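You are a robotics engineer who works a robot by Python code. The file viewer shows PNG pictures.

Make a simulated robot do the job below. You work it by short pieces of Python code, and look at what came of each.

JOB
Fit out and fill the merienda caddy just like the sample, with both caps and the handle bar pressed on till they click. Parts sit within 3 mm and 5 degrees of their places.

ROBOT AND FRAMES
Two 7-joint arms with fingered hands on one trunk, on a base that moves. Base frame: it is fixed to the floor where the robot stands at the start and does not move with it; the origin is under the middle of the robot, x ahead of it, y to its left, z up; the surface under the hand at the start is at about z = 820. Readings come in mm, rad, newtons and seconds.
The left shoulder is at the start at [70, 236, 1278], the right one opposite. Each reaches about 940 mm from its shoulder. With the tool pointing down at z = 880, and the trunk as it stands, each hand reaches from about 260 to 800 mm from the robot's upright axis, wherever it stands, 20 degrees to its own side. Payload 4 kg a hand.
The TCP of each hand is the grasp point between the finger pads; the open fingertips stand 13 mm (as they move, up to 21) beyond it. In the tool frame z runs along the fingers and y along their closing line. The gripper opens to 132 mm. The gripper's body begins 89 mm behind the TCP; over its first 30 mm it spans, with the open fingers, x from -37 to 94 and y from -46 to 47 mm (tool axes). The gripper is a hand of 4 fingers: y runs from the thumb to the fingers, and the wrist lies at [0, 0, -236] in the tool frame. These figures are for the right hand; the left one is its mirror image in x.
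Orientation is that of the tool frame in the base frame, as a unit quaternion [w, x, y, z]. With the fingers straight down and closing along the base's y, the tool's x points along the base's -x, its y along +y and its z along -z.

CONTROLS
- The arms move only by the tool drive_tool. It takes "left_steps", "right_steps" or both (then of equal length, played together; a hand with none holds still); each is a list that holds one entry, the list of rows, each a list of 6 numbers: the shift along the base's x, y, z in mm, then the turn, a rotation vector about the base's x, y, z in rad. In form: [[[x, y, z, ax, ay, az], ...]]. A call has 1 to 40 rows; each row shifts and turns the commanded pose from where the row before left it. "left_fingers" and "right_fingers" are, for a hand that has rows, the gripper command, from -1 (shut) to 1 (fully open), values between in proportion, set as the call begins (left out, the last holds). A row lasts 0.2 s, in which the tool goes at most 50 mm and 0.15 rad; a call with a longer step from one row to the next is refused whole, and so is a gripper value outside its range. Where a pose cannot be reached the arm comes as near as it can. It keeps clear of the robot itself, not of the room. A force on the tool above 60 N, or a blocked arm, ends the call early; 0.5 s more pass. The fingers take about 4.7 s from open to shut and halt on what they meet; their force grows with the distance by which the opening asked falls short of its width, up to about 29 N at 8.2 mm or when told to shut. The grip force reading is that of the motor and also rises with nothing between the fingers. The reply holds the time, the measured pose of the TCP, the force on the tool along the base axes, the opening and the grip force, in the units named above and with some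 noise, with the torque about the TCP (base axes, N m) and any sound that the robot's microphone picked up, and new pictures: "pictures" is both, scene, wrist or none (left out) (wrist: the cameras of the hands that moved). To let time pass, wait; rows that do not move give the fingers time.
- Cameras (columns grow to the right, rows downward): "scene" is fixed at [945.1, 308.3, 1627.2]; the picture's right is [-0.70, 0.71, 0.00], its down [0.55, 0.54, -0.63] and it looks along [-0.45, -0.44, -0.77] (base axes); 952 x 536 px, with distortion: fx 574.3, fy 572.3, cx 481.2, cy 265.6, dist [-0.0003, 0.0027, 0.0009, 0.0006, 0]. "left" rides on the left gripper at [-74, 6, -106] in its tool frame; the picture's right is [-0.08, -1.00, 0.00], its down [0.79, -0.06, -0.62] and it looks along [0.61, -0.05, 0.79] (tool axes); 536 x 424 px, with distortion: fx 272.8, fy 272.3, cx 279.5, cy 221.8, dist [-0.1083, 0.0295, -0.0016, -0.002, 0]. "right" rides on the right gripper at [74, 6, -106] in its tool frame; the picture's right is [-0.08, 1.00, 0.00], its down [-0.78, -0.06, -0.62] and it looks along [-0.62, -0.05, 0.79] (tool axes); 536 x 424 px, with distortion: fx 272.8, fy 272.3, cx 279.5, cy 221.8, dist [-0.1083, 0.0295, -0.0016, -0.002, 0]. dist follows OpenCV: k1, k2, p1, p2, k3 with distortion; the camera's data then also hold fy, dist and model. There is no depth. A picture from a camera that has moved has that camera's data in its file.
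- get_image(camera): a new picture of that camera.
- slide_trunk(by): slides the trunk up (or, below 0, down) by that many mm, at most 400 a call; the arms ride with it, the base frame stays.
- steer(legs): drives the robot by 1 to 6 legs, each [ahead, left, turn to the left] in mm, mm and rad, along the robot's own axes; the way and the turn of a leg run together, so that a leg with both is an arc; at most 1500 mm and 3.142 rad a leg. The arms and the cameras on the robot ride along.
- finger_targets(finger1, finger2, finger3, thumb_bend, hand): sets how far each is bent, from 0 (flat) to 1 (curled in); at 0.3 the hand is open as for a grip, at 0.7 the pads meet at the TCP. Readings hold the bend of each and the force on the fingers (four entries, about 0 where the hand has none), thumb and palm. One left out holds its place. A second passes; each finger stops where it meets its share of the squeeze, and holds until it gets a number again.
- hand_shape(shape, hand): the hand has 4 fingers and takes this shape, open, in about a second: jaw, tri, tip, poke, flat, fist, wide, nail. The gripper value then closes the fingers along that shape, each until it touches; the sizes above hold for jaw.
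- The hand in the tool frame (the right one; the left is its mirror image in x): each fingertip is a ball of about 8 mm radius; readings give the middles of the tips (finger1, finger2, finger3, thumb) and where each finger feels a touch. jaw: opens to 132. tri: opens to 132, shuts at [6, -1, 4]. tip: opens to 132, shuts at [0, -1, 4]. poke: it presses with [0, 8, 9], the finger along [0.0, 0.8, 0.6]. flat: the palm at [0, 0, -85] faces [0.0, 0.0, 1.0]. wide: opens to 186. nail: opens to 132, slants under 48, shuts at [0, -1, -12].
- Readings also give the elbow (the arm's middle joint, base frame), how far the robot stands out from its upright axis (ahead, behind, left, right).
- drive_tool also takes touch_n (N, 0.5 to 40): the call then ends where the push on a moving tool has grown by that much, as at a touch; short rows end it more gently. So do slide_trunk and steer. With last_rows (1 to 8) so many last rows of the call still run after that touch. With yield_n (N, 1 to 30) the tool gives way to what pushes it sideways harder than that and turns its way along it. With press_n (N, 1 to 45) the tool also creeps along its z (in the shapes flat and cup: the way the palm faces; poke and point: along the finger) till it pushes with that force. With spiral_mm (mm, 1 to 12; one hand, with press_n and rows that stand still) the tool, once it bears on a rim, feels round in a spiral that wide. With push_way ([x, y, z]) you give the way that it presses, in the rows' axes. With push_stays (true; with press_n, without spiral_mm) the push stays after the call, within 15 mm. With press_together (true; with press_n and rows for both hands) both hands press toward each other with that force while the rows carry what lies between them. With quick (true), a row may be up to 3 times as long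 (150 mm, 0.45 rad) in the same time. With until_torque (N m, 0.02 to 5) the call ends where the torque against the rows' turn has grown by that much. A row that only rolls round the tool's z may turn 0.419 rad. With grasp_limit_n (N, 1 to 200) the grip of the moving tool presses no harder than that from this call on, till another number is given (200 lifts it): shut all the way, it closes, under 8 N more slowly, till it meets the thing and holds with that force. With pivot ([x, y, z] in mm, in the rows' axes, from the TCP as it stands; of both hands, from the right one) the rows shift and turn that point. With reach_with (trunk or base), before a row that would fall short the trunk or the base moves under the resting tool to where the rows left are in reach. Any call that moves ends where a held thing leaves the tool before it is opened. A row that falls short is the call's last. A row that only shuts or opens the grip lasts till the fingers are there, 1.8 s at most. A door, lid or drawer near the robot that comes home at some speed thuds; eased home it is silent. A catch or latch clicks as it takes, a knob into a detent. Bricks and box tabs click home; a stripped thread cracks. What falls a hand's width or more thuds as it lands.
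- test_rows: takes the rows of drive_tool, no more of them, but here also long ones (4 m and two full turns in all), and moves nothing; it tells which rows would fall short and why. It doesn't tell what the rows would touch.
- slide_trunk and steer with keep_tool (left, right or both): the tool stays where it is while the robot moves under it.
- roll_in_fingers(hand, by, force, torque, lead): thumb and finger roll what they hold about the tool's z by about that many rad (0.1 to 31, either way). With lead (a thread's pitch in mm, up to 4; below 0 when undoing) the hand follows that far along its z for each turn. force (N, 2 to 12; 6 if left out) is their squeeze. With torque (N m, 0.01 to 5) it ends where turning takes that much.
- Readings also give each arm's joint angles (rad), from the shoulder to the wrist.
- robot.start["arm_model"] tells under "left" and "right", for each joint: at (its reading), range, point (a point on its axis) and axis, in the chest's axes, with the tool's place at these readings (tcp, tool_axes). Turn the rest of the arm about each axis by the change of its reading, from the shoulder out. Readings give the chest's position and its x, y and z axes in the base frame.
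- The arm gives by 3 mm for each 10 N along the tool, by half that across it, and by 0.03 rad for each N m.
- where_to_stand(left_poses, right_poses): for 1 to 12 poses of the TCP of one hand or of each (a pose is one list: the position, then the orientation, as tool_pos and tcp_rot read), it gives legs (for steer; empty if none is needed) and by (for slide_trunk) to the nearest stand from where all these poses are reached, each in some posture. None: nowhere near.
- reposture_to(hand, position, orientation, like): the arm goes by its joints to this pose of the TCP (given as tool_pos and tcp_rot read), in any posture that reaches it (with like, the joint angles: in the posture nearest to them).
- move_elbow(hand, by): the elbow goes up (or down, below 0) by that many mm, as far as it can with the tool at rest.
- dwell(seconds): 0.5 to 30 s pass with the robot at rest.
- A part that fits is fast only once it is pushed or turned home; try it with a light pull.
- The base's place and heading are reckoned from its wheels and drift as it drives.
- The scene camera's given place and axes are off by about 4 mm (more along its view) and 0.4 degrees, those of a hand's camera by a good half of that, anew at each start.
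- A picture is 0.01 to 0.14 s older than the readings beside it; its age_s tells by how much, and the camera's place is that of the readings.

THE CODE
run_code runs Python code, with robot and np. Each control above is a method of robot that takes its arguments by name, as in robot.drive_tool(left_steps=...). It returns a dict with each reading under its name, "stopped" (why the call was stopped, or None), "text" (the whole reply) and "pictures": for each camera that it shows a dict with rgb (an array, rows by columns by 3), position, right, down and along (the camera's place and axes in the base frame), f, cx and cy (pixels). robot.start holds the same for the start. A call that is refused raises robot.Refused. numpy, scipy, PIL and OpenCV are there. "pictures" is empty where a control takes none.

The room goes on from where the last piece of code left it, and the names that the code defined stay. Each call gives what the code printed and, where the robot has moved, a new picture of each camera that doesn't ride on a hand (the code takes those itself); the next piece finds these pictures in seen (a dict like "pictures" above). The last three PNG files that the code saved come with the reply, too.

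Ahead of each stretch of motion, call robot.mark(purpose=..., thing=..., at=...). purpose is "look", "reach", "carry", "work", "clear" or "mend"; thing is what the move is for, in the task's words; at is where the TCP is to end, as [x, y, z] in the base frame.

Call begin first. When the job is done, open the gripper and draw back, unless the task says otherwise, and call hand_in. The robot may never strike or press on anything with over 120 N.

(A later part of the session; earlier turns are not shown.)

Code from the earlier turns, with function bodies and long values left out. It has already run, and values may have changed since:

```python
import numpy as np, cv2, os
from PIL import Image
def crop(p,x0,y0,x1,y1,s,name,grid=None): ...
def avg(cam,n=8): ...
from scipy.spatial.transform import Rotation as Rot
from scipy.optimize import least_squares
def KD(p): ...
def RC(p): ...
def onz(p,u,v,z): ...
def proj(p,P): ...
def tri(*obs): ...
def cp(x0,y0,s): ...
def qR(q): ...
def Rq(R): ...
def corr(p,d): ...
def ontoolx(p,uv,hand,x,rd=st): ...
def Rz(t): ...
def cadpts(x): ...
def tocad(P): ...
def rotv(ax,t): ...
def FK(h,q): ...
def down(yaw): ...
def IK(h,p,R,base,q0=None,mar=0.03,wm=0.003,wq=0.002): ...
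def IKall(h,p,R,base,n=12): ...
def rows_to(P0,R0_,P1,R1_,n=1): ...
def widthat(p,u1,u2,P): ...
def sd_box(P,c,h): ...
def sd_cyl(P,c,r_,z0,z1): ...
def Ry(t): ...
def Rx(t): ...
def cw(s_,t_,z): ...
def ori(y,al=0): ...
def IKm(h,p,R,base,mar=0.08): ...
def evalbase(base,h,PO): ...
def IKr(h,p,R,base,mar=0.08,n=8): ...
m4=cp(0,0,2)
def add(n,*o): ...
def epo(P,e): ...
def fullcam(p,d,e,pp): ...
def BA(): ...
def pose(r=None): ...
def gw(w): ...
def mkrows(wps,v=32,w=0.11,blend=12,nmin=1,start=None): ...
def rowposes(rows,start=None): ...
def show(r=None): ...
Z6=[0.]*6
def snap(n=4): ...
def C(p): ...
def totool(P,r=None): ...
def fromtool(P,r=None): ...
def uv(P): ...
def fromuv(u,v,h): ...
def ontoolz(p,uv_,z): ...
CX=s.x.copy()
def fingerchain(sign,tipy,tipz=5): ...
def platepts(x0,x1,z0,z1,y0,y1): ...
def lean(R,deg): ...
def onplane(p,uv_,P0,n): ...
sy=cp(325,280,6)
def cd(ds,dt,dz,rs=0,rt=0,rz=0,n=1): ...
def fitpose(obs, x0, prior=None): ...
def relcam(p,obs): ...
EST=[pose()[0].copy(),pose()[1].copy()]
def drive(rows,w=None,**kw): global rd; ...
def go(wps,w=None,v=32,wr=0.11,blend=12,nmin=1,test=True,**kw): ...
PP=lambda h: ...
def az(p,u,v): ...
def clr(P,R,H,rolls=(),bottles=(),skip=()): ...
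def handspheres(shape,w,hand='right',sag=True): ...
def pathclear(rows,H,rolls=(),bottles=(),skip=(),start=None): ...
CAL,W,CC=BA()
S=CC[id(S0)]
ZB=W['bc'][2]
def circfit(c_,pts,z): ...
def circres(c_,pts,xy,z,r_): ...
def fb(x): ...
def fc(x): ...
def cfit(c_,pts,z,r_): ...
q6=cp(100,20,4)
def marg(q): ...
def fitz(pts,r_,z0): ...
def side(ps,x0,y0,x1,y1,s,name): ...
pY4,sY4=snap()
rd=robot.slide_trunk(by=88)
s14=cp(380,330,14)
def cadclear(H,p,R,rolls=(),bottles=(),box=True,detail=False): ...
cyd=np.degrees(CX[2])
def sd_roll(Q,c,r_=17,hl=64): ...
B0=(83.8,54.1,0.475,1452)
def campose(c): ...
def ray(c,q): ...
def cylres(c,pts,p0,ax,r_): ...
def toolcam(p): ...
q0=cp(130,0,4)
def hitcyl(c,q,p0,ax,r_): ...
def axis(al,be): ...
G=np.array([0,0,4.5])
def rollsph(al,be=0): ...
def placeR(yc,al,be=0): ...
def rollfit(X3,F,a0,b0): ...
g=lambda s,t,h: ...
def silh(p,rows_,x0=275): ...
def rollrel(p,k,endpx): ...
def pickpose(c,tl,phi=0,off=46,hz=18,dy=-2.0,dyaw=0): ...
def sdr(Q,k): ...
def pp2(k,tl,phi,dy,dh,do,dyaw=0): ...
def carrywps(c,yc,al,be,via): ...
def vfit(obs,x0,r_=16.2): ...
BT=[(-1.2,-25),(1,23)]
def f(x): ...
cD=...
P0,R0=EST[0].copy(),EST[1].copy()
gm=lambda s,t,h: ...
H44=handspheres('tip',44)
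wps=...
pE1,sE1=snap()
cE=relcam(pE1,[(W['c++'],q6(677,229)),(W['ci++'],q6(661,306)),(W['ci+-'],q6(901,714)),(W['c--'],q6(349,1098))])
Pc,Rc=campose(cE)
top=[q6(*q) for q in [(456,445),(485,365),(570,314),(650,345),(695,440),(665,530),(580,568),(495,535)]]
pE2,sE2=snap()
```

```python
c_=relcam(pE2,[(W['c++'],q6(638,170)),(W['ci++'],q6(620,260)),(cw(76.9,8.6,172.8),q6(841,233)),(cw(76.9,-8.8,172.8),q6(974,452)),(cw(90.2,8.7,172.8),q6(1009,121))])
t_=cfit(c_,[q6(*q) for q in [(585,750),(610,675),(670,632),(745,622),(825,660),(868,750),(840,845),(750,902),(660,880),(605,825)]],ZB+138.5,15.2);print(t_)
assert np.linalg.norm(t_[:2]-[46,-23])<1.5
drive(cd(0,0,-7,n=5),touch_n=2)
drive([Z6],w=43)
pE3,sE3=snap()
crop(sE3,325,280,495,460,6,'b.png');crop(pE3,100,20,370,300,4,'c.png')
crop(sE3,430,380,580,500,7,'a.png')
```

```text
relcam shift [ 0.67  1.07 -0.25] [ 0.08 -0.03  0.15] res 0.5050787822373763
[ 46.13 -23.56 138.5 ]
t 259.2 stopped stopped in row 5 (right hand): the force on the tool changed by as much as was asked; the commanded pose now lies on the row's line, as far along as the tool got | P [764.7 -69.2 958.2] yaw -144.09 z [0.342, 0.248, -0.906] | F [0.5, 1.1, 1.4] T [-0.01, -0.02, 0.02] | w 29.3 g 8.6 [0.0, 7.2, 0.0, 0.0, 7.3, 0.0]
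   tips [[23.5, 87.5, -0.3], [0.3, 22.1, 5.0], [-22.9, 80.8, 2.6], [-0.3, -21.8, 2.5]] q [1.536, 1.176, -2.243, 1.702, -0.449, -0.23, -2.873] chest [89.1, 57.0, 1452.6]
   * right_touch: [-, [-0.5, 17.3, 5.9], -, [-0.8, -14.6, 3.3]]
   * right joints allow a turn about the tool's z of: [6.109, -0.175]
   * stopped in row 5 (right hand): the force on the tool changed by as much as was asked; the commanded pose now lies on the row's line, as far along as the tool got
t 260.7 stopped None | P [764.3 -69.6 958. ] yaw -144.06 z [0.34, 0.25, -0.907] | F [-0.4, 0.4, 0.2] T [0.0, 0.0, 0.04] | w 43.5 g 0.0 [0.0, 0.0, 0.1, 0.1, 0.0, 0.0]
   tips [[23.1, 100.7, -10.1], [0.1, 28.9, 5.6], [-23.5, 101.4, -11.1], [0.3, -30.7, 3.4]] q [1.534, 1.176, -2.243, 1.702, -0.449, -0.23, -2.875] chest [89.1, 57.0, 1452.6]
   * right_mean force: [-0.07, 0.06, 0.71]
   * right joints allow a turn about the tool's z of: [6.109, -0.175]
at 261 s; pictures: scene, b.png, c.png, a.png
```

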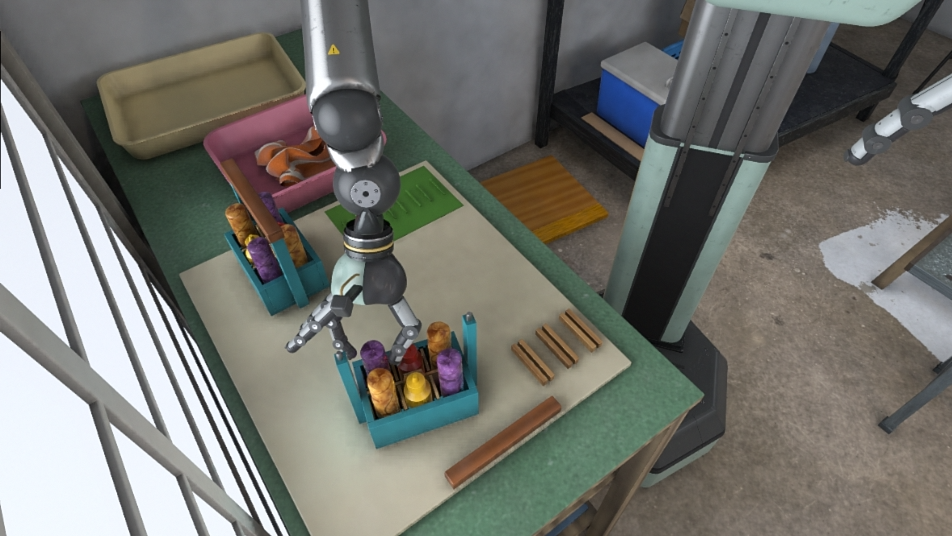

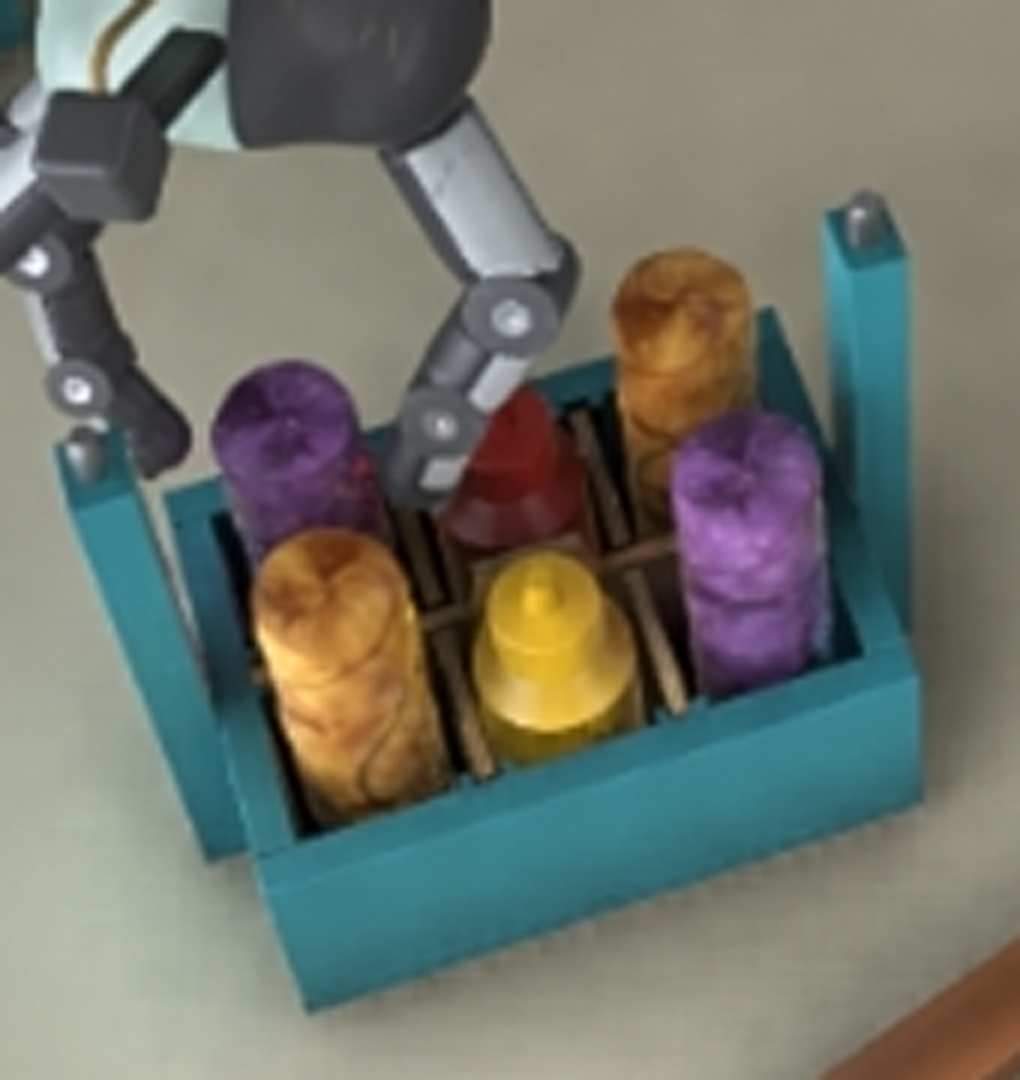

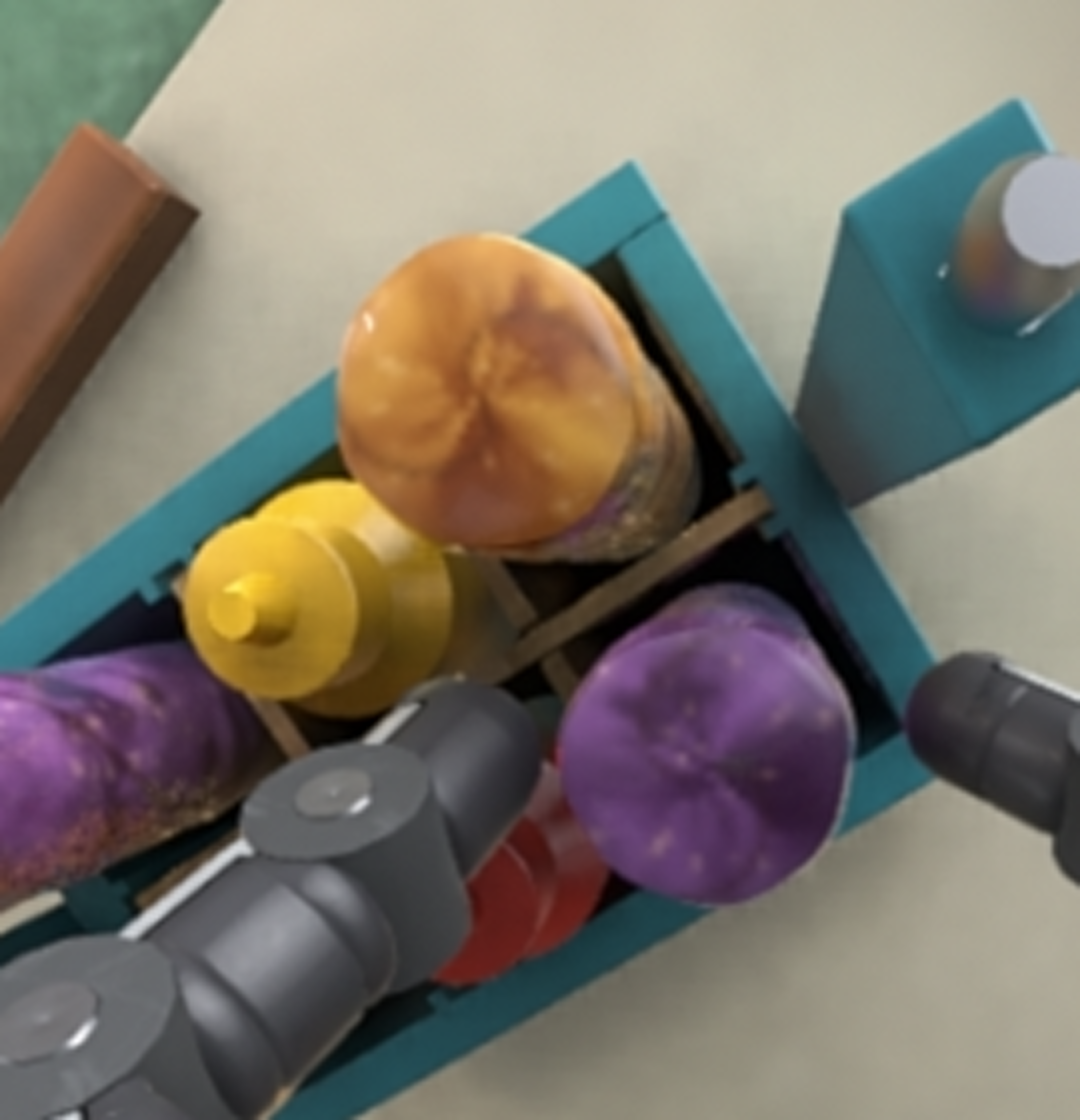

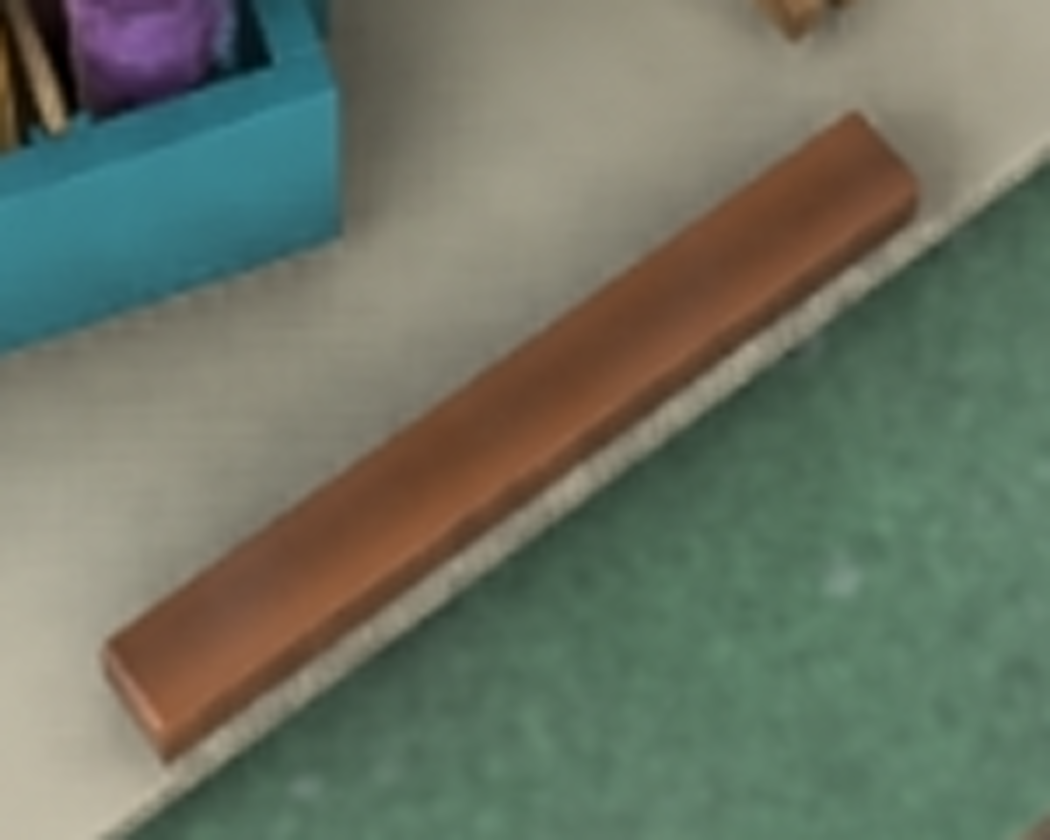

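```python
c_=relcam(pE3,[(W['c++'],q6(634,158)),(W['ci++'],q6(616,250)),(W['ci+-'],q6(899,733)),(cw(76.9,8.6,172.8),q6(843,210)),(cw(76.9,-8.8,172.8),q6(983,444)),(cw(90.2,8.7,172.8),q6(1019,94))])
print(cfit(c_,[q6(*q) for q in [(558,755),(583,680),(643,637),(718,627),(800,665),(845,755),(815,848),(722,905),(633,883),(578,828)]],ZB+135,15.3))
sb=cp(430,380,7)
obs=[(cE,m4(339,168),(1,-1,0)),(cE,m4(146,446),(-1,-1,0)),(cE,m4(290,128),(1,1,1)),(cE,m4(94,426),(-1,1,1)),(cE,m4(123,450),(-1,-1,1)),
     (c_,q6(202,214),(1,-1,0)),(c_,q6(84,121),(1,1,1)),(c_,q6(168,188),(1,-1,1)),
     (S,sb(167,767),(1,1,0)),(S,sb(915,215),(-1,1,0)),(S,sb(857,108),(-1,-1,1)),(S,sb(920,181),(-1,1,1)),(S,sb(104,645),(1,-1,1)),(S,sb(103,672),(1,-1,0)),
     (cD,q0(919,537),(-1,-1,0)),(cD,q0(924,597),(-1,-1,1)),(cD,q0(903,629),(-1,1,1))]
def barpt(x,k): return np.array([x[0],x[1],ZB])+Rz(x[2])@[k[0]*x[3]/2,k[1]*x[4]/2,k[2]*x[5]]
s=least_squares(lambda x:np.concatenate([proj(c,barpt(x,k))[0]-q for c,q,k in obs]),[693,109,-.17,192,20,16],loss='soft_l1',f_scale=.5)
BX=s.x;print(BX,np.degrees(BX[2]),np.round(s.fun.reshape(-1,2),1).tolist())
```

```text
relcam shift [0.26 1.39 0.02] [ 0.22  0.22 -0.4 ] res 1.0728542160776442
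[ 44.46 -22.89 135.  ]
[692.62 108.73  -0.17 190.99  21.51  15.54] -9.892274367614032 [[0.3, -0.1], [-0.6, -0.4], [0.5, 0.2], [-0.5, -0.3], [0.4, 0.8], [-0.7, -0.9], [-0.0, -0.7], [-1.4, -0.0], [-0.1, -1.4], [-0.2, -0.2], [-0.5, -0.4], [0.2, 0.1], [-0.5, -0.9], [0.2, -0.7], [0.0, 1.2], [0.6, -1.2], [-1.7, -0.3]]
at 261 s; pictures: none, as the robot has not moved
```

```python
RL=[(46,22),(-46.7,24),(-45,-22.5),(44.5,-22.9)]
BA=Rz(BX[2])@[1,0,0];BC=np.array([BX[0],BX[1],ZB]);by=np.degrees(BX[2])
for yaw in (by,by+180):
    for w_ in (30,36):
        HJ=handspheres('jaw',w_)
        for ln in (0,4,8):
            R=Rot.from_rotvec(-BA*np.radians(ln)).as_matrix()@ori(yaw)
            print(round(yaw),w_,ln,[(o,clr(BC+BA*o+[0,0,9.5]-R@G,R,HJ,RL,BT)) for o in (-40,-30,-20,-15,-10,0,20,30,40,50)])
for yaw,p in ((by,BC+[0,0,14]),(cyd,cw(-15,0,215)),(cyd,cw(-15,0,186)),(cyd,cw(-84,0,200)),(cyd,cw(84,0,200)),(cyd,cw(-80,70,225))):
    q,e,_=IKr('right',p,ori(yaw),B0,mar=0.05);print(np.round(e,1),np.round(q,2))
```

```text
-10 30 0 [(-40, 33.7), (-30, 24.1), (-20, 14.5), (-15, 9.7), (-10, 4.9), (0, -3.9), (20, -2.1), (30, 0.7), (40, 3.4), (50, 6.2)]
-10 30 4 [(-40, 34.7), (-30, 25.1), (-20, 15.5), (-15, 10.8), (-10, 6.3), (0, -1.1), (20, 1.3), (30, 4.0), (40, 6.8), (50, 9.5)]
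-10 30 8 [(-40, 35.7), (-30, 26.2), (-20, 16.9), (-15, 12.5), (-10, 8.4), (0, 2.3), (20, 4.9), (30, 7.6), (40, 10.4), (50, 13.1)]
-10 36 0 [(-40, 33.4), (-30, 23.8), (-20, 14.2), (-15, 9.4), (-10, 4.6), (0, -4.6), (20, -3.2), (30, -0.4), (40, 2.3), (50, 5.1)]
-10 36 4 [(-40, 34.4), (-30, 24.8), (-20, 15.2), (-15, 10.4), (-10, 5.8), (0, -2.0), (20, 0.2), (30, 3.0), (40, 5.7), (50, 8.5)]
-10 36 8 [(-40, 35.4), (-30, 25.8), (-20, 16.5), (-15, 12.0), (-10, 7.8), (0, 1.3), (20, 3.9), (30, 6.6), (40, 9.4), (50, 12.1)]
170 30 0 [(-40, 12.3), (-30, 3.2), (-20, -3.3), (-15, -3.1), (-10, -1.7), (0, -2.0), (20, -0.0), (30, -3.4), (40, -0.6), (50, 2.1)]
170 30 4 [(-40, 13.7), (-30, 5.3), (-20, 0.1), (-15, 0.3), (-10, 1.7), (0, 1.1), (20, 2.6), (30, 0.1), (40, 2.8), (50, 5.5)]
170 30 8 [(-40, 15.6), (-30, 8.1), (-20, 3.9), (-15, 4.0), (-10, 5.3), (0, 4.6), (20, 5.8), (30, 3.8), (40, 6.4), (50, 9.2)]
170 36 0 [(-40, 12.0), (-30, 2.7), (-20, -4.3), (-15, -4.1), (-10, -2.7), (0, -2.9), (20, -0.8), (30, -4.4), (40, -1.6), (50, 1.1)]
170 36 4 [(-40, 13.2), (-30, 4.7), (-20, -0.9), (-15, -0.7), (-10, 0.7), (0, 0.2), (20, 1.8), (30, -0.9), (40, 1.8), (50, 4.6)]
170 36 8 [(-40, 15.0), (-30, 7.3), (-20, 2.9), (-15, 3.1), (-10, 4.4), (0, 3.7), (20, 5.0), (30, 2.9), (40, 5.5), (50, 8.2)]
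0.0 [ 1.13  0.45 -1.76  1.02 -1.04 -0.14  1.21]
0.0 [ 1.7   0.91 -2.06  1.62 -1.18  0.06  1.63]
0.0 [ 1.6   0.9  -2.01  1.57 -1.16  0.02  1.6 ]
0.0 [ 1.66  0.9  -2.05  1.81 -1.17 -0.04  1.82]
0.0 [ 1.61  0.83 -2.04  1.18 -1.17  0.19  1.31]
0.0 [ 1.73  0.7  -2.09  1.63 -1.15  0.1   1.85]
at 261 s; pictures: none, as the robot has not moved
```

```python
P0,R0=EST[0].copy(),EST[1].copy()
Rb=ori(by);Pb=BC+BA*(-13)+[0,0,9.6]-Rb@G
w1=[(P0+[0,0,50]-R0[:,1]*1.5,R0),(cw(25,0,220),ori(175,5))]
r1=mkrows(w1,34,0.135,6,start=tuple(EST))
w2=[(cw(-30,55,220),ori(100)),(Pb+[0,0,185]+Rb[:,1]*8,ori(35)),(Pb+[0,0,90],ori(by+5)),(Pb+[0,0,30],Rb)]
r2=mkrows(w2,38,0.135,12,start=w1[-1])
d1=pathclear(r1,H44,RL,BT);print(len(r1),d1)
worst={}
st=w1[-1]
for i,r_ in enumerate(r2):
    w_=max(34,132-max(0,i-2)*0.2*26)
    for k,v in pathclear([r_],handspheres('jaw',w_),RL,BT,start=st).items(): worst[k]=min(worst.get(k,99),v)
    st=rowposes([r_],st)[-1]
print(len(r2),worst,max(np.linalg.norm(r[3:]) for r in r1+r2))
print(robot.test_rows(right_steps=[[list(np.r_[np.array(a[:3])+b[:3],(Rot.from_rotvec(b[3:])*Rot.from_rotvec(a[3:])).as_rotvec()]) for a,b in zip((r1+r2+[Z6])[0::2],(r1+r2+[Z6])[1::2])]])['text'][:300])
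```

```text
10 {'post1': 18.8, 'roll(46, 22)': 13.9, 'roll(-46.7, 24)': 32.9, 'roll(-45, -22.5)': 20.2, 'roll(44.5, -22.9)': 3.5, 'bot(-1.2, -25)': 16.5, 'bot(1, 23)': 23.3, 'tab': 33.8}
27 {'post-1': 23.7, 'roll(-46.7, 24)': 24.7, 'box': 12.2, 'board': 30.4} 0.13421397083886574
every row is in reach
right fingertips at the last pose, as now bent (base frame): [[674.0, 213.0, 889.0], [685.0, 139.0, 874.0], [719.0, 206.0, 890.0], [675.0, 79.0, 876.0]]
at 261 s; pictures: scene
```

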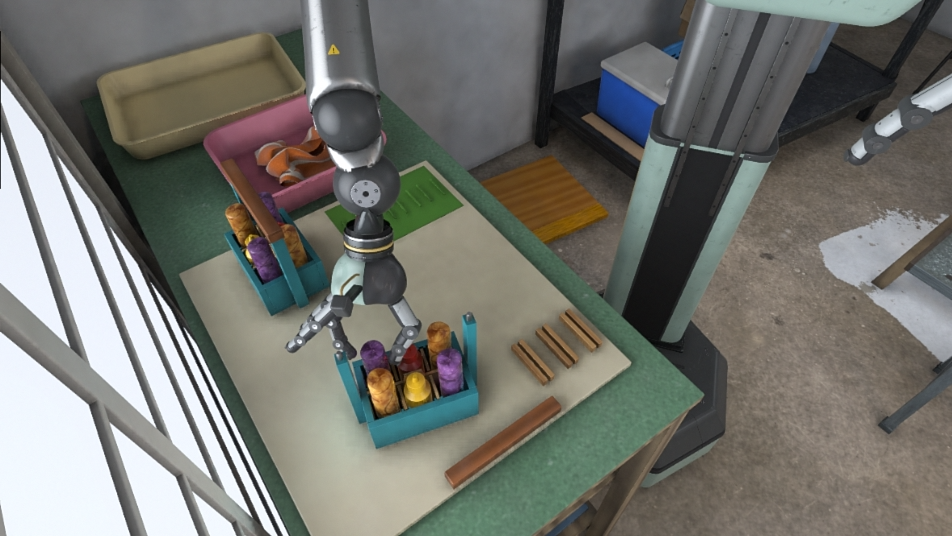

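```python
robot.mark(purpose='reach',thing='handle bar',at=[float(x) for x in Pb])
go(w1,v=34,wr=0.135,blend=6)
pF0,sF0=snap()
rd=robot.hand_shape(shape='jaw',hand='right');show()
pF1,sF1=snap()
go(w2,w=34,v=38,wr=0.135,blend=12,grasp_limit_n=200)
pF2,sF2=snap()
crop(pF1,130,0,400,280,4,'a.png');crop(pF2,130,0,400,280,4,'b.png');crop(sF2,400,300,600,500,5,'c.png')
```

```text
t 263.1 stopped None | P [ 756.1  -40.6 1057.3] yaw -184.92 z [0.088, -0.004, -0.996] | F [0.1, -0.2, -0.1] T [0.02, -0.05, -0.01] | w 43.5 g 0.1 [0.1, 0.0, 0.0, 0.1, 0.1, 0.1]
   tips [[22.9, 102.0, -12.1], [0.1, 28.9, 5.6], [-22.7, 103.4, -12.2], [0.3, -30.7, 3.4]] q [1.73, 0.951, -2.073, 1.609, -1.157, -0.007, -1.936] chest [91.2, 57.1, 1451.7]
   * right joints allow a turn about the tool's z of: [5.061, -1.222]
t 264.0 stopped None | P [ 756.   -40.4 1056.9] yaw -184.70 z [0.088, -0.004, -0.996] | F [1.3, 0.4, -0.5] T [-0.02, 0.01, 0.01] | w 126.6 g 0.1 [0.0, 0.0, 0.0, 0.1, 0.0, 0.0]
   tips [[23.2, 73.9, 5.1], [0.3, 73.9, 6.0], [-23.1, 74.7, 4.9], [0.2, -72.1, 4.9]] q [1.73, 0.951, -2.073, 1.609, -1.157, -0.007, -1.937] chest [91.3, 57.2, 1451.7]
t 270.7 stopped None | P [679.2 110.2 878.2] yaw -9.64 z [-0.002, 0.002, -1.0] | F [-0.3, -0.3, -0.2] T [0.01, 0.01, -0.02] | w 35.0 g 0.1 [0.0, 0.0, 0.0, 0.1, 0.0, 0.0]
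   tips [[23.4, 24.5, 4.9], [0.3, 25.6, 4.8], [-23.2, 24.5, 4.7], [-0.5, -27.4, 3.5]] q [1.197, 0.517, -1.806, 1.206, -1.059, -0.157, 1.326] chest [88.7, 57.3, 1455.6]
   * right joints allow a turn about the tool's z of: [1.92, -4.712]
at 271 s; pictures: scene, a.png, b.png, c.png
```

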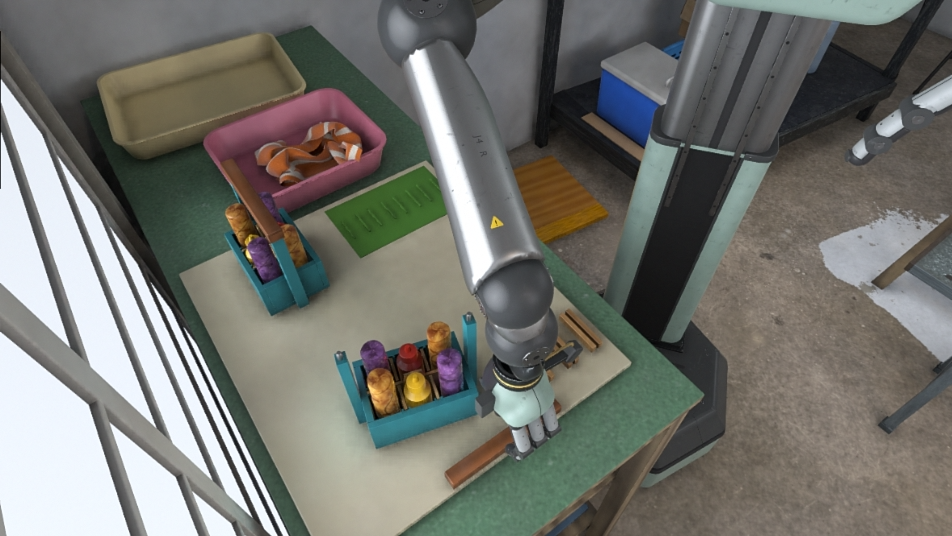

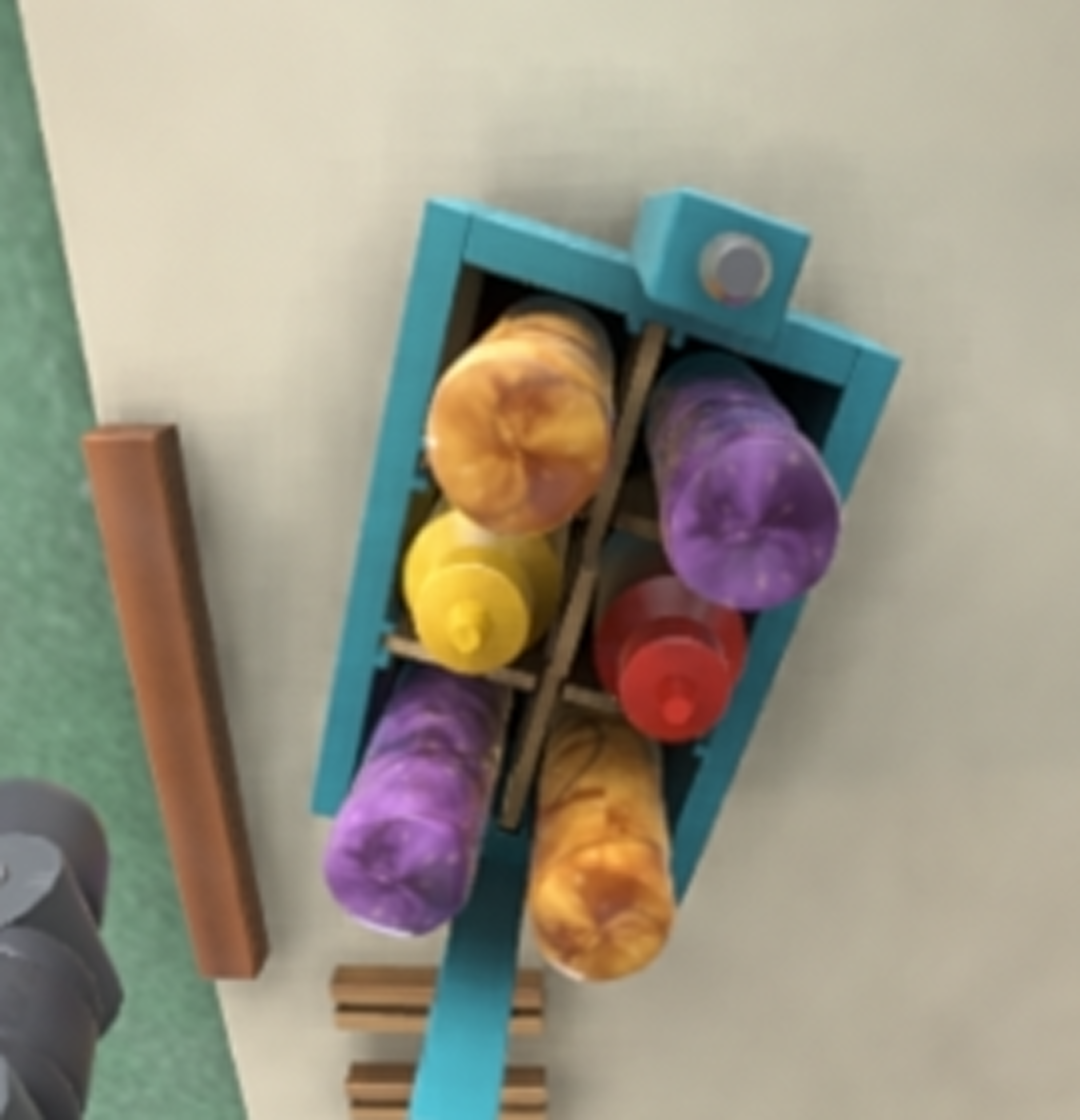

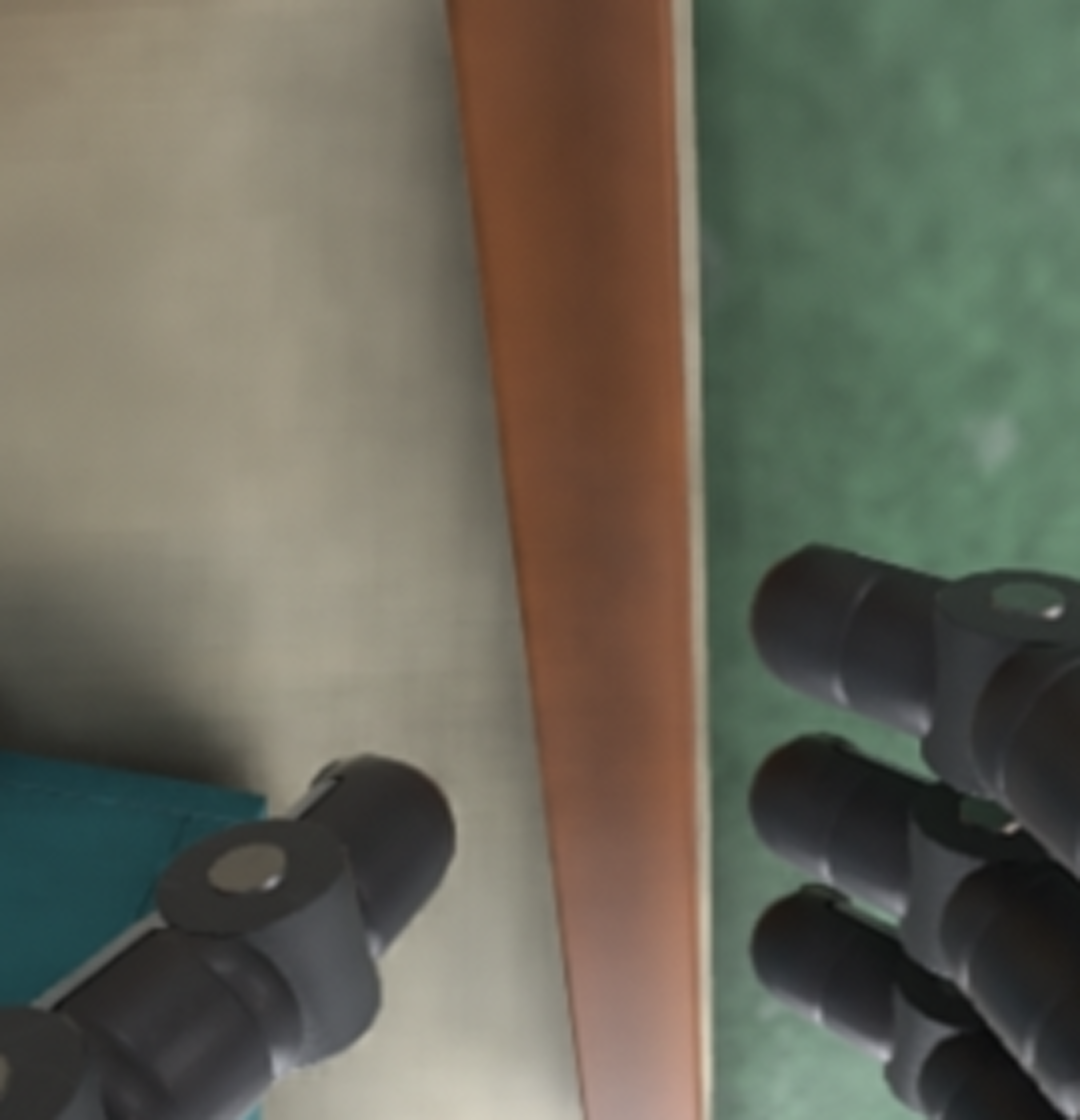

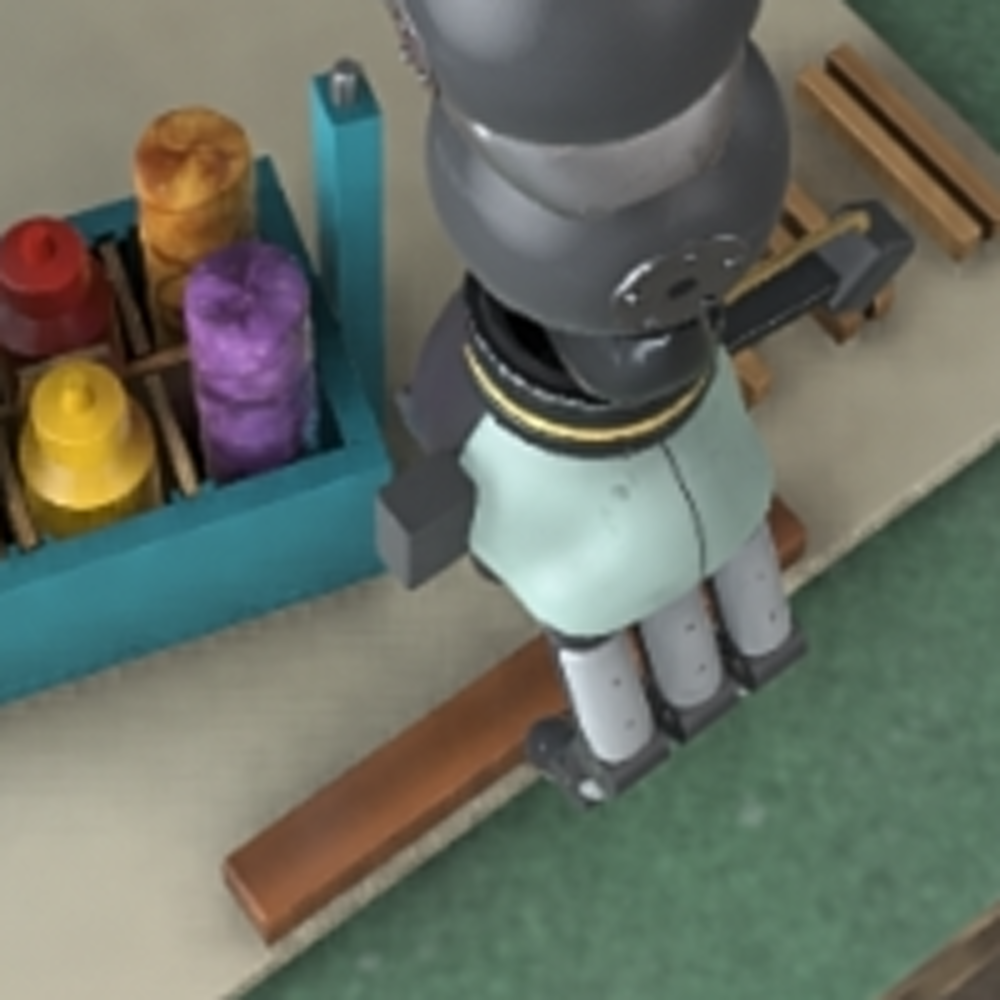

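```python
cF=relcam(pF1,[(W['c++'],q0(429,196)),(W['ci++'],q0(463,262)),(W['c+-'],q0(903,358)),(W['ci+-'],q0(844,387)),(W['c-+'],q0(310,812)),(cw(90.3,-8.8,172.8),q0(812,232)),(cw(90.3,8.7,172.8),q0(685,188))])
T={'o1':([(427,440),(450,372),(520,338),(585,365),(609,435),(585,505),(520,536),(455,510)],[(252,600),(275,552),(330,528),(385,548),(407,590)]),
 'p1':([(668,530),(693,458),(760,427),(818,460),(840,525),(815,585),(750,611),(690,587)],[(212,435),(235,385),(292,360),(338,380),(357,420)]),
 'p2':([(324,868),(345,825),(395,812),(445,830),(467,880),(450,920),(405,936),(350,915)],[(671,485),(692,435),(750,410),(802,430),(823,470)]),
 'o2':([(530,905),(550,860),(605,840),(655,865),(675,915),(650,962),(595,982),(548,958)],[(611,315),(630,270),(685,249),(732,265),(752,305)])}
for k,(a,b) in T.items():
    a=[q0(*q) for q in a];b=[sy(*q) for q in b]
    x0=onz(cF,*np.mean(a,0),ZB+135)
    s=least_squares(lambda x:np.r_[circres(cF,a,x[:2],x[2],x[3]),circres(S,b,x[:2],x[2],x[3])],[*x0,15]);print(k,np.round(tocad(s.x[:3]),1),round(s.x[3],1),np.round(cfit(cF,a,ZB+135,15.4),1))
print('yel',cfit(cF,[q0(*q) for q in [(410,620),(430,575),(472,561),(512,578),(529,615),(510,658),(468,674),(425,655)]],ZB+100.5,12.5),'red',cfit(cF,[q0(*q) for q in [(618,690),(637,652),(678,637),(717,655),(731,692),(712,730),(672,744),(632,726)]],ZB+100.5,12.5))
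c_=C(pF2);Pc,Rc=campose(c_)
for q in [(445,5),(492,380),(533,700),(584,1110),(672,5),(686,380),(696,700),(703,1110)]: print(np.round((onz(c_,*q0(*q),ZB+15)-Pc)@Rc,1),end=' ')
print(Pc,EST[0],Pb)
```

```text
relcam shift [ 0.19  0.81 -0.7 ] [ 0.07 -0.1   0.03] res 0.7577580465523965
o1 [ 46.   21.6 131.2] 16.4 [ 46.7  21.5 135. ]
p1 [ 44.9 -22.3 133.2] 15.9 [ 45.1 -22.1 135. ]
p2 [-47.4  24.5 133. ] 15.8 [-46.3  24.2 135. ]
o2 [-46.3 -21.3 129.9] 17.3 [-42.9 -20.3 135. ]
yel [  0.63  23.13 100.5 ] red [ -2.61 -25.2  100.5 ]
[80.7 -9.7 28.3] [45.1 -9.7 28.2] [ 3.9 -9.6 28.2] [-79.9  -9.8  28. ] [79.  12.3 28.3] [43.5 12.3 28.3] [ 2.2 12.3 28.2] [-81.7  11.8  28. ] [679.99 108.8  877.8 ] [679.63 110.73 878.57] [679.81 110.96 848.72]
at 271 s; pictures: none, as the robot has not moved
```

```python
print('o2',vfit([(cF,[q0(*q) for q in [(537,770),(533,830),(530,895),(663,770),(668,830),(675,905)]]),(S,[sy(*q) for q in [(611,320),(618,400),(632,490),(752,310),(757,390)]])],[-46,-23],16.4))
print('p2',vfit([(cF,[q0(*q) for q in [(385,705),(358,775),(328,850),(500,745),(484,825),(468,890)]]),(S,[sy(*q) for q in [(671,500),(682,590),(694,670),(824,480),(830,560),(834,630)]])],[-46,23],16.4))
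print('red',vfit([(cF,[q0(*q) for q in [(618,685),(731,698)]]),(S,[s14(*q) for q in [(265,305),(518,275)]])],[0,-23],12.5))
side([sY4,sF2],385,335,435,385,12,'a.png')
Pb2=EST[0]+EST[1]@[0,1.6,0];Pb2[2]=EST[0][2]-29.0
go([(Pb2,EST[1])],v=10,touch_n=3)
pF3,sF3=snap()
crop(pF3,130,0,400,280,4,'b.png');crop(sF3,400,300,600,500,5,'c.png')
```

```text
o2 (array([-45.9, -20.8]), np.float64(1.3))
p2 (array([-47.2,  24.2]), np.float64(1.0))
red (array([ -1.3, -24.2]), np.float64(0.4))
t 272.3 stopped None | P [679.6 111.6 849.5] yaw -9.64 z [-0.004, 0.002, -1.0] | F [0.1, 0.3, 0.2] T [0.0, 0.02, -0.01] | w 35.0 g 0.1 [0.1, 0.1, 0.1, 0.0, 0.1, 0.1]
   tips [[23.4, 24.5, 4.9], [0.3, 25.6, 4.8], [-23.2, 24.5, 4.7], [-0.5, -27.4, 3.5]] q [1.148, 0.471, -1.819, 1.108, -1.009, -0.147, 1.281] chest [88.7, 57.5, 1455.6]
   * right joints allow a turn about the tool's z of: [5.061, -4.712]
at 272 s; pictures: scene, a.png, b.png, c.png
```

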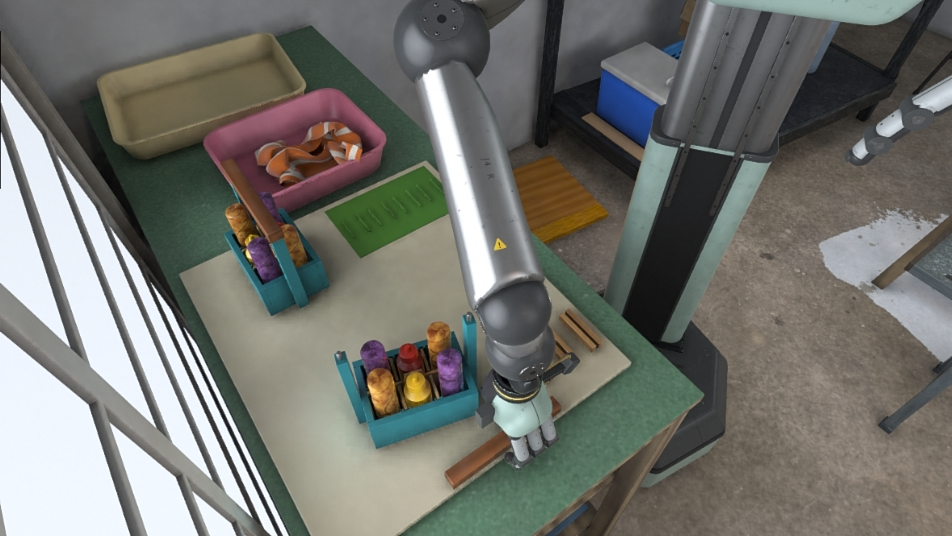

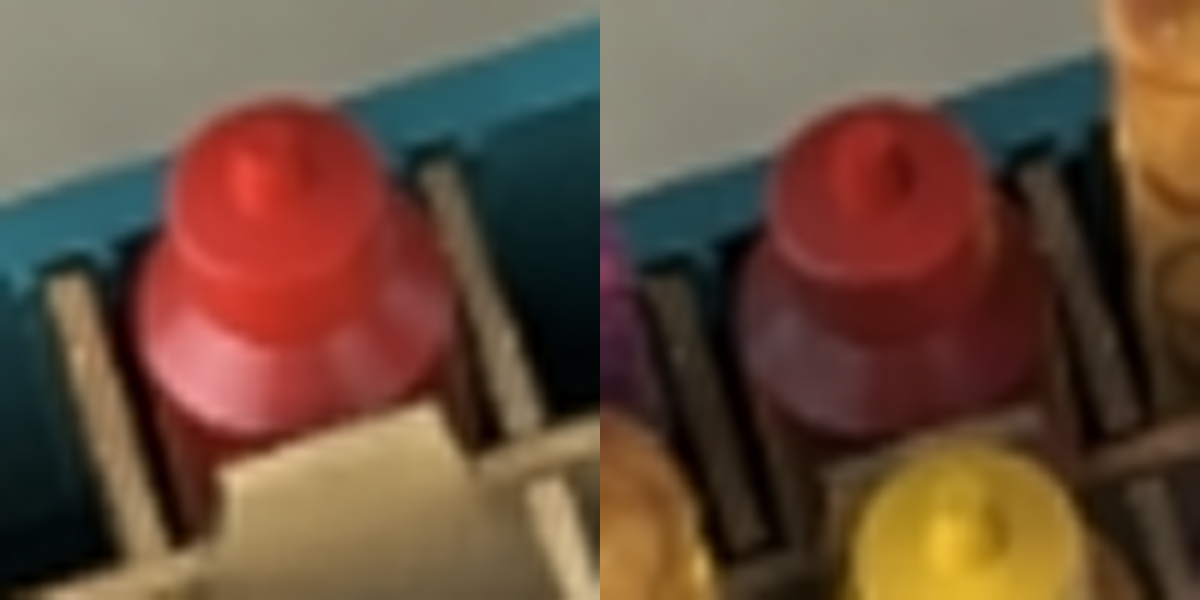

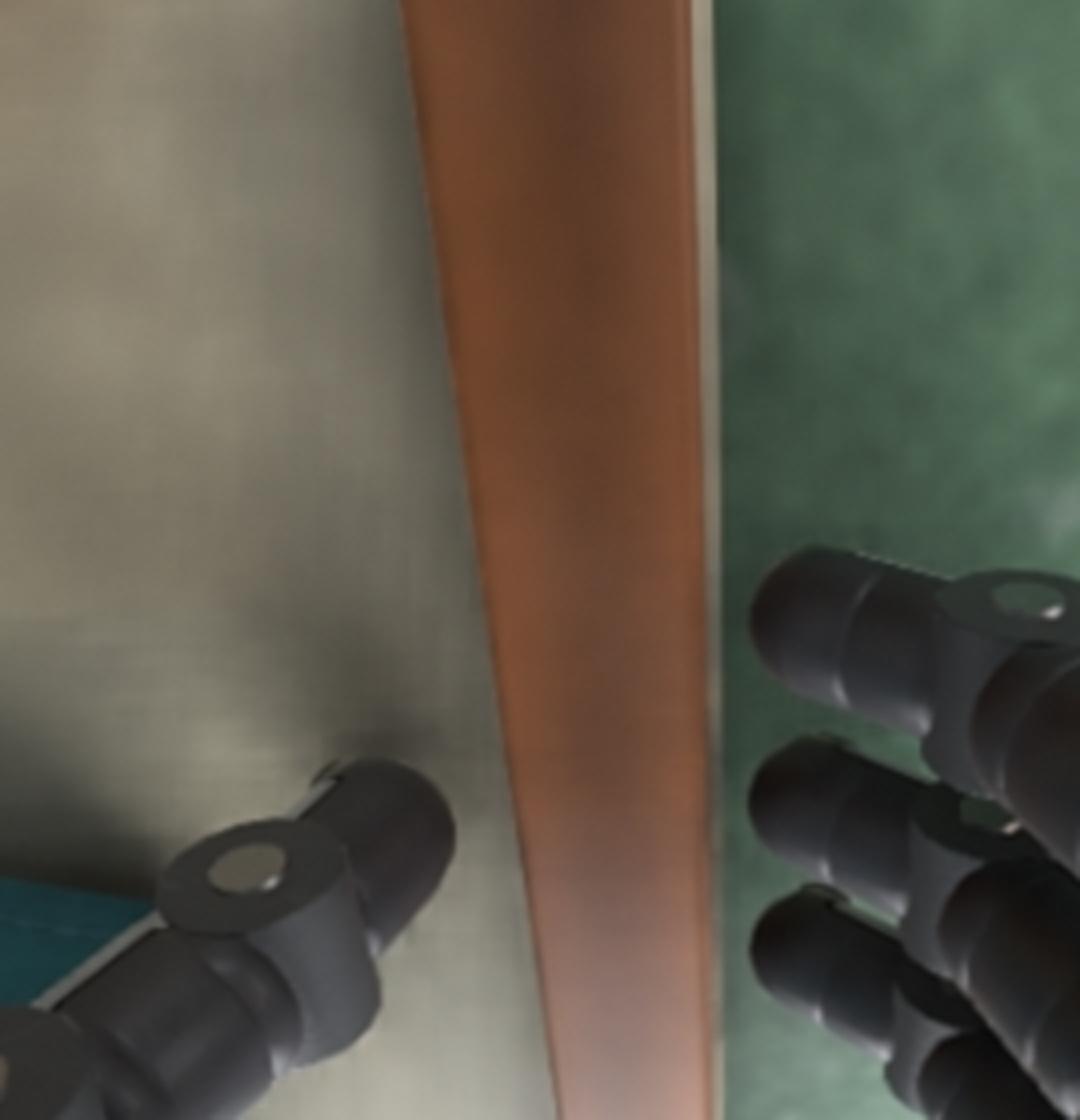

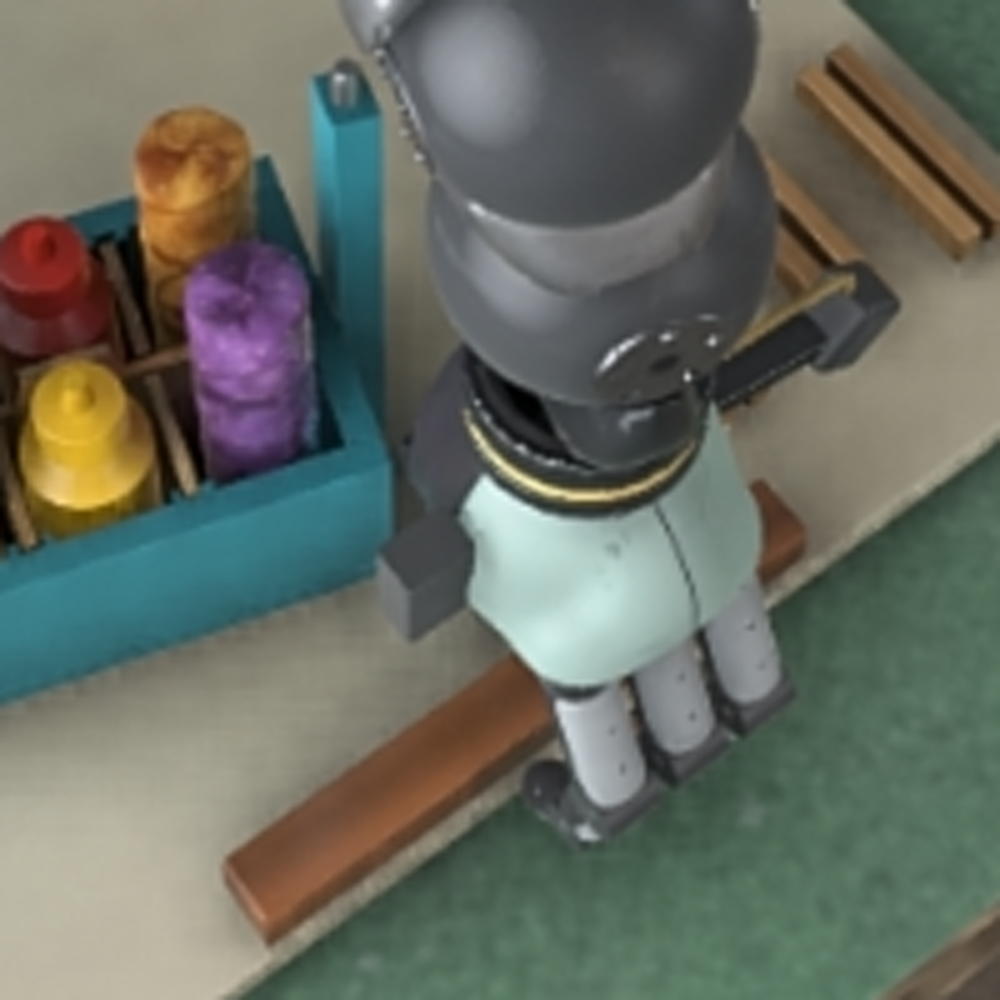

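```python
d=EST[1]@[0,0.6,0]
drive([[d[0],d[1],-1.0,0,0,0]]+[Z6]*4,w=0,grasp_limit_n=14)
pF4,sF4=snap()
robot.mark(purpose='carry',thing='handle bar',at=[float(x) for x in cw(-13,0,190)])
drive([[0,0,2,0,0,0],[0,0,4,0,0,0],[0,0,5,0,0,0]])
pF5,sF5=snap()
side([pF3,pF4,pF5],200,0,350,400,3,'a.png');crop(sF5,400,300,600,500,5,'c.png')
```

```text
t 273.8 stopped None | P [679.5 112.4 850. ] yaw -9.64 z [-0.002, 0.002, -1.0] | F [-0.1, -0.6, 1.1] T [0.0, -0.01, 0.01] | w 17.3 g 14.1 [3.5, 4.6, 3.2, 0.0, 11.3, 0.0]
   tips [[22.6, 16.7, 4.8], [-0.6, 17.3, 5.3], [-22.5, 17.6, 4.7], [0.0, -18.4, 2.9]] q [1.15, 0.469, -1.817, 1.107, -1.009, -0.147, 1.281] chest [88.6, 57.4, 1455.6]
   * right_mean force: [-0.23, 0.05, 0.2]
   * right_touch: [[23.5, 11.5, 4.9], [-0.7, 11.4, 5.4], [-24.0, 11.7, 5.0], [-0.1, -10.9, 4.5]]
   * right joints allow a turn about the tool's z of: [5.061, -4.712]
t 274.8 stopped None | P [680.5 113.2 859.5] yaw -9.64 z [-0.002, 0.004, -1.0] | F [0.9, 0.2, -1.1] T [0.0, 0.04, -0.01] | w 17.9 g 13.2 [4.1, 5.2, 4.0, 0.0, 13.0, 0.0]
   tips [[22.6, 16.7, 4.8], [-0.6, 17.3, 5.3], [-22.5, 17.6, 4.7], [0.0, -18.4, 2.9]] q [1.164, 0.485, -1.806, 1.141, -1.031, -0.155, 1.295] chest [88.7, 57.5, 1455.6]
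   * right_touch: [[23.1, 11.4, 4.8], [0.4, 11.2, 4.9], [-23.0, 10.9, 6.1], [-0.7, -10.9, 2.6]]
   * right joints allow a turn about the tool's z of: [5.061, -4.712]
at 275 s; pictures: scene, a.png, c.png
```

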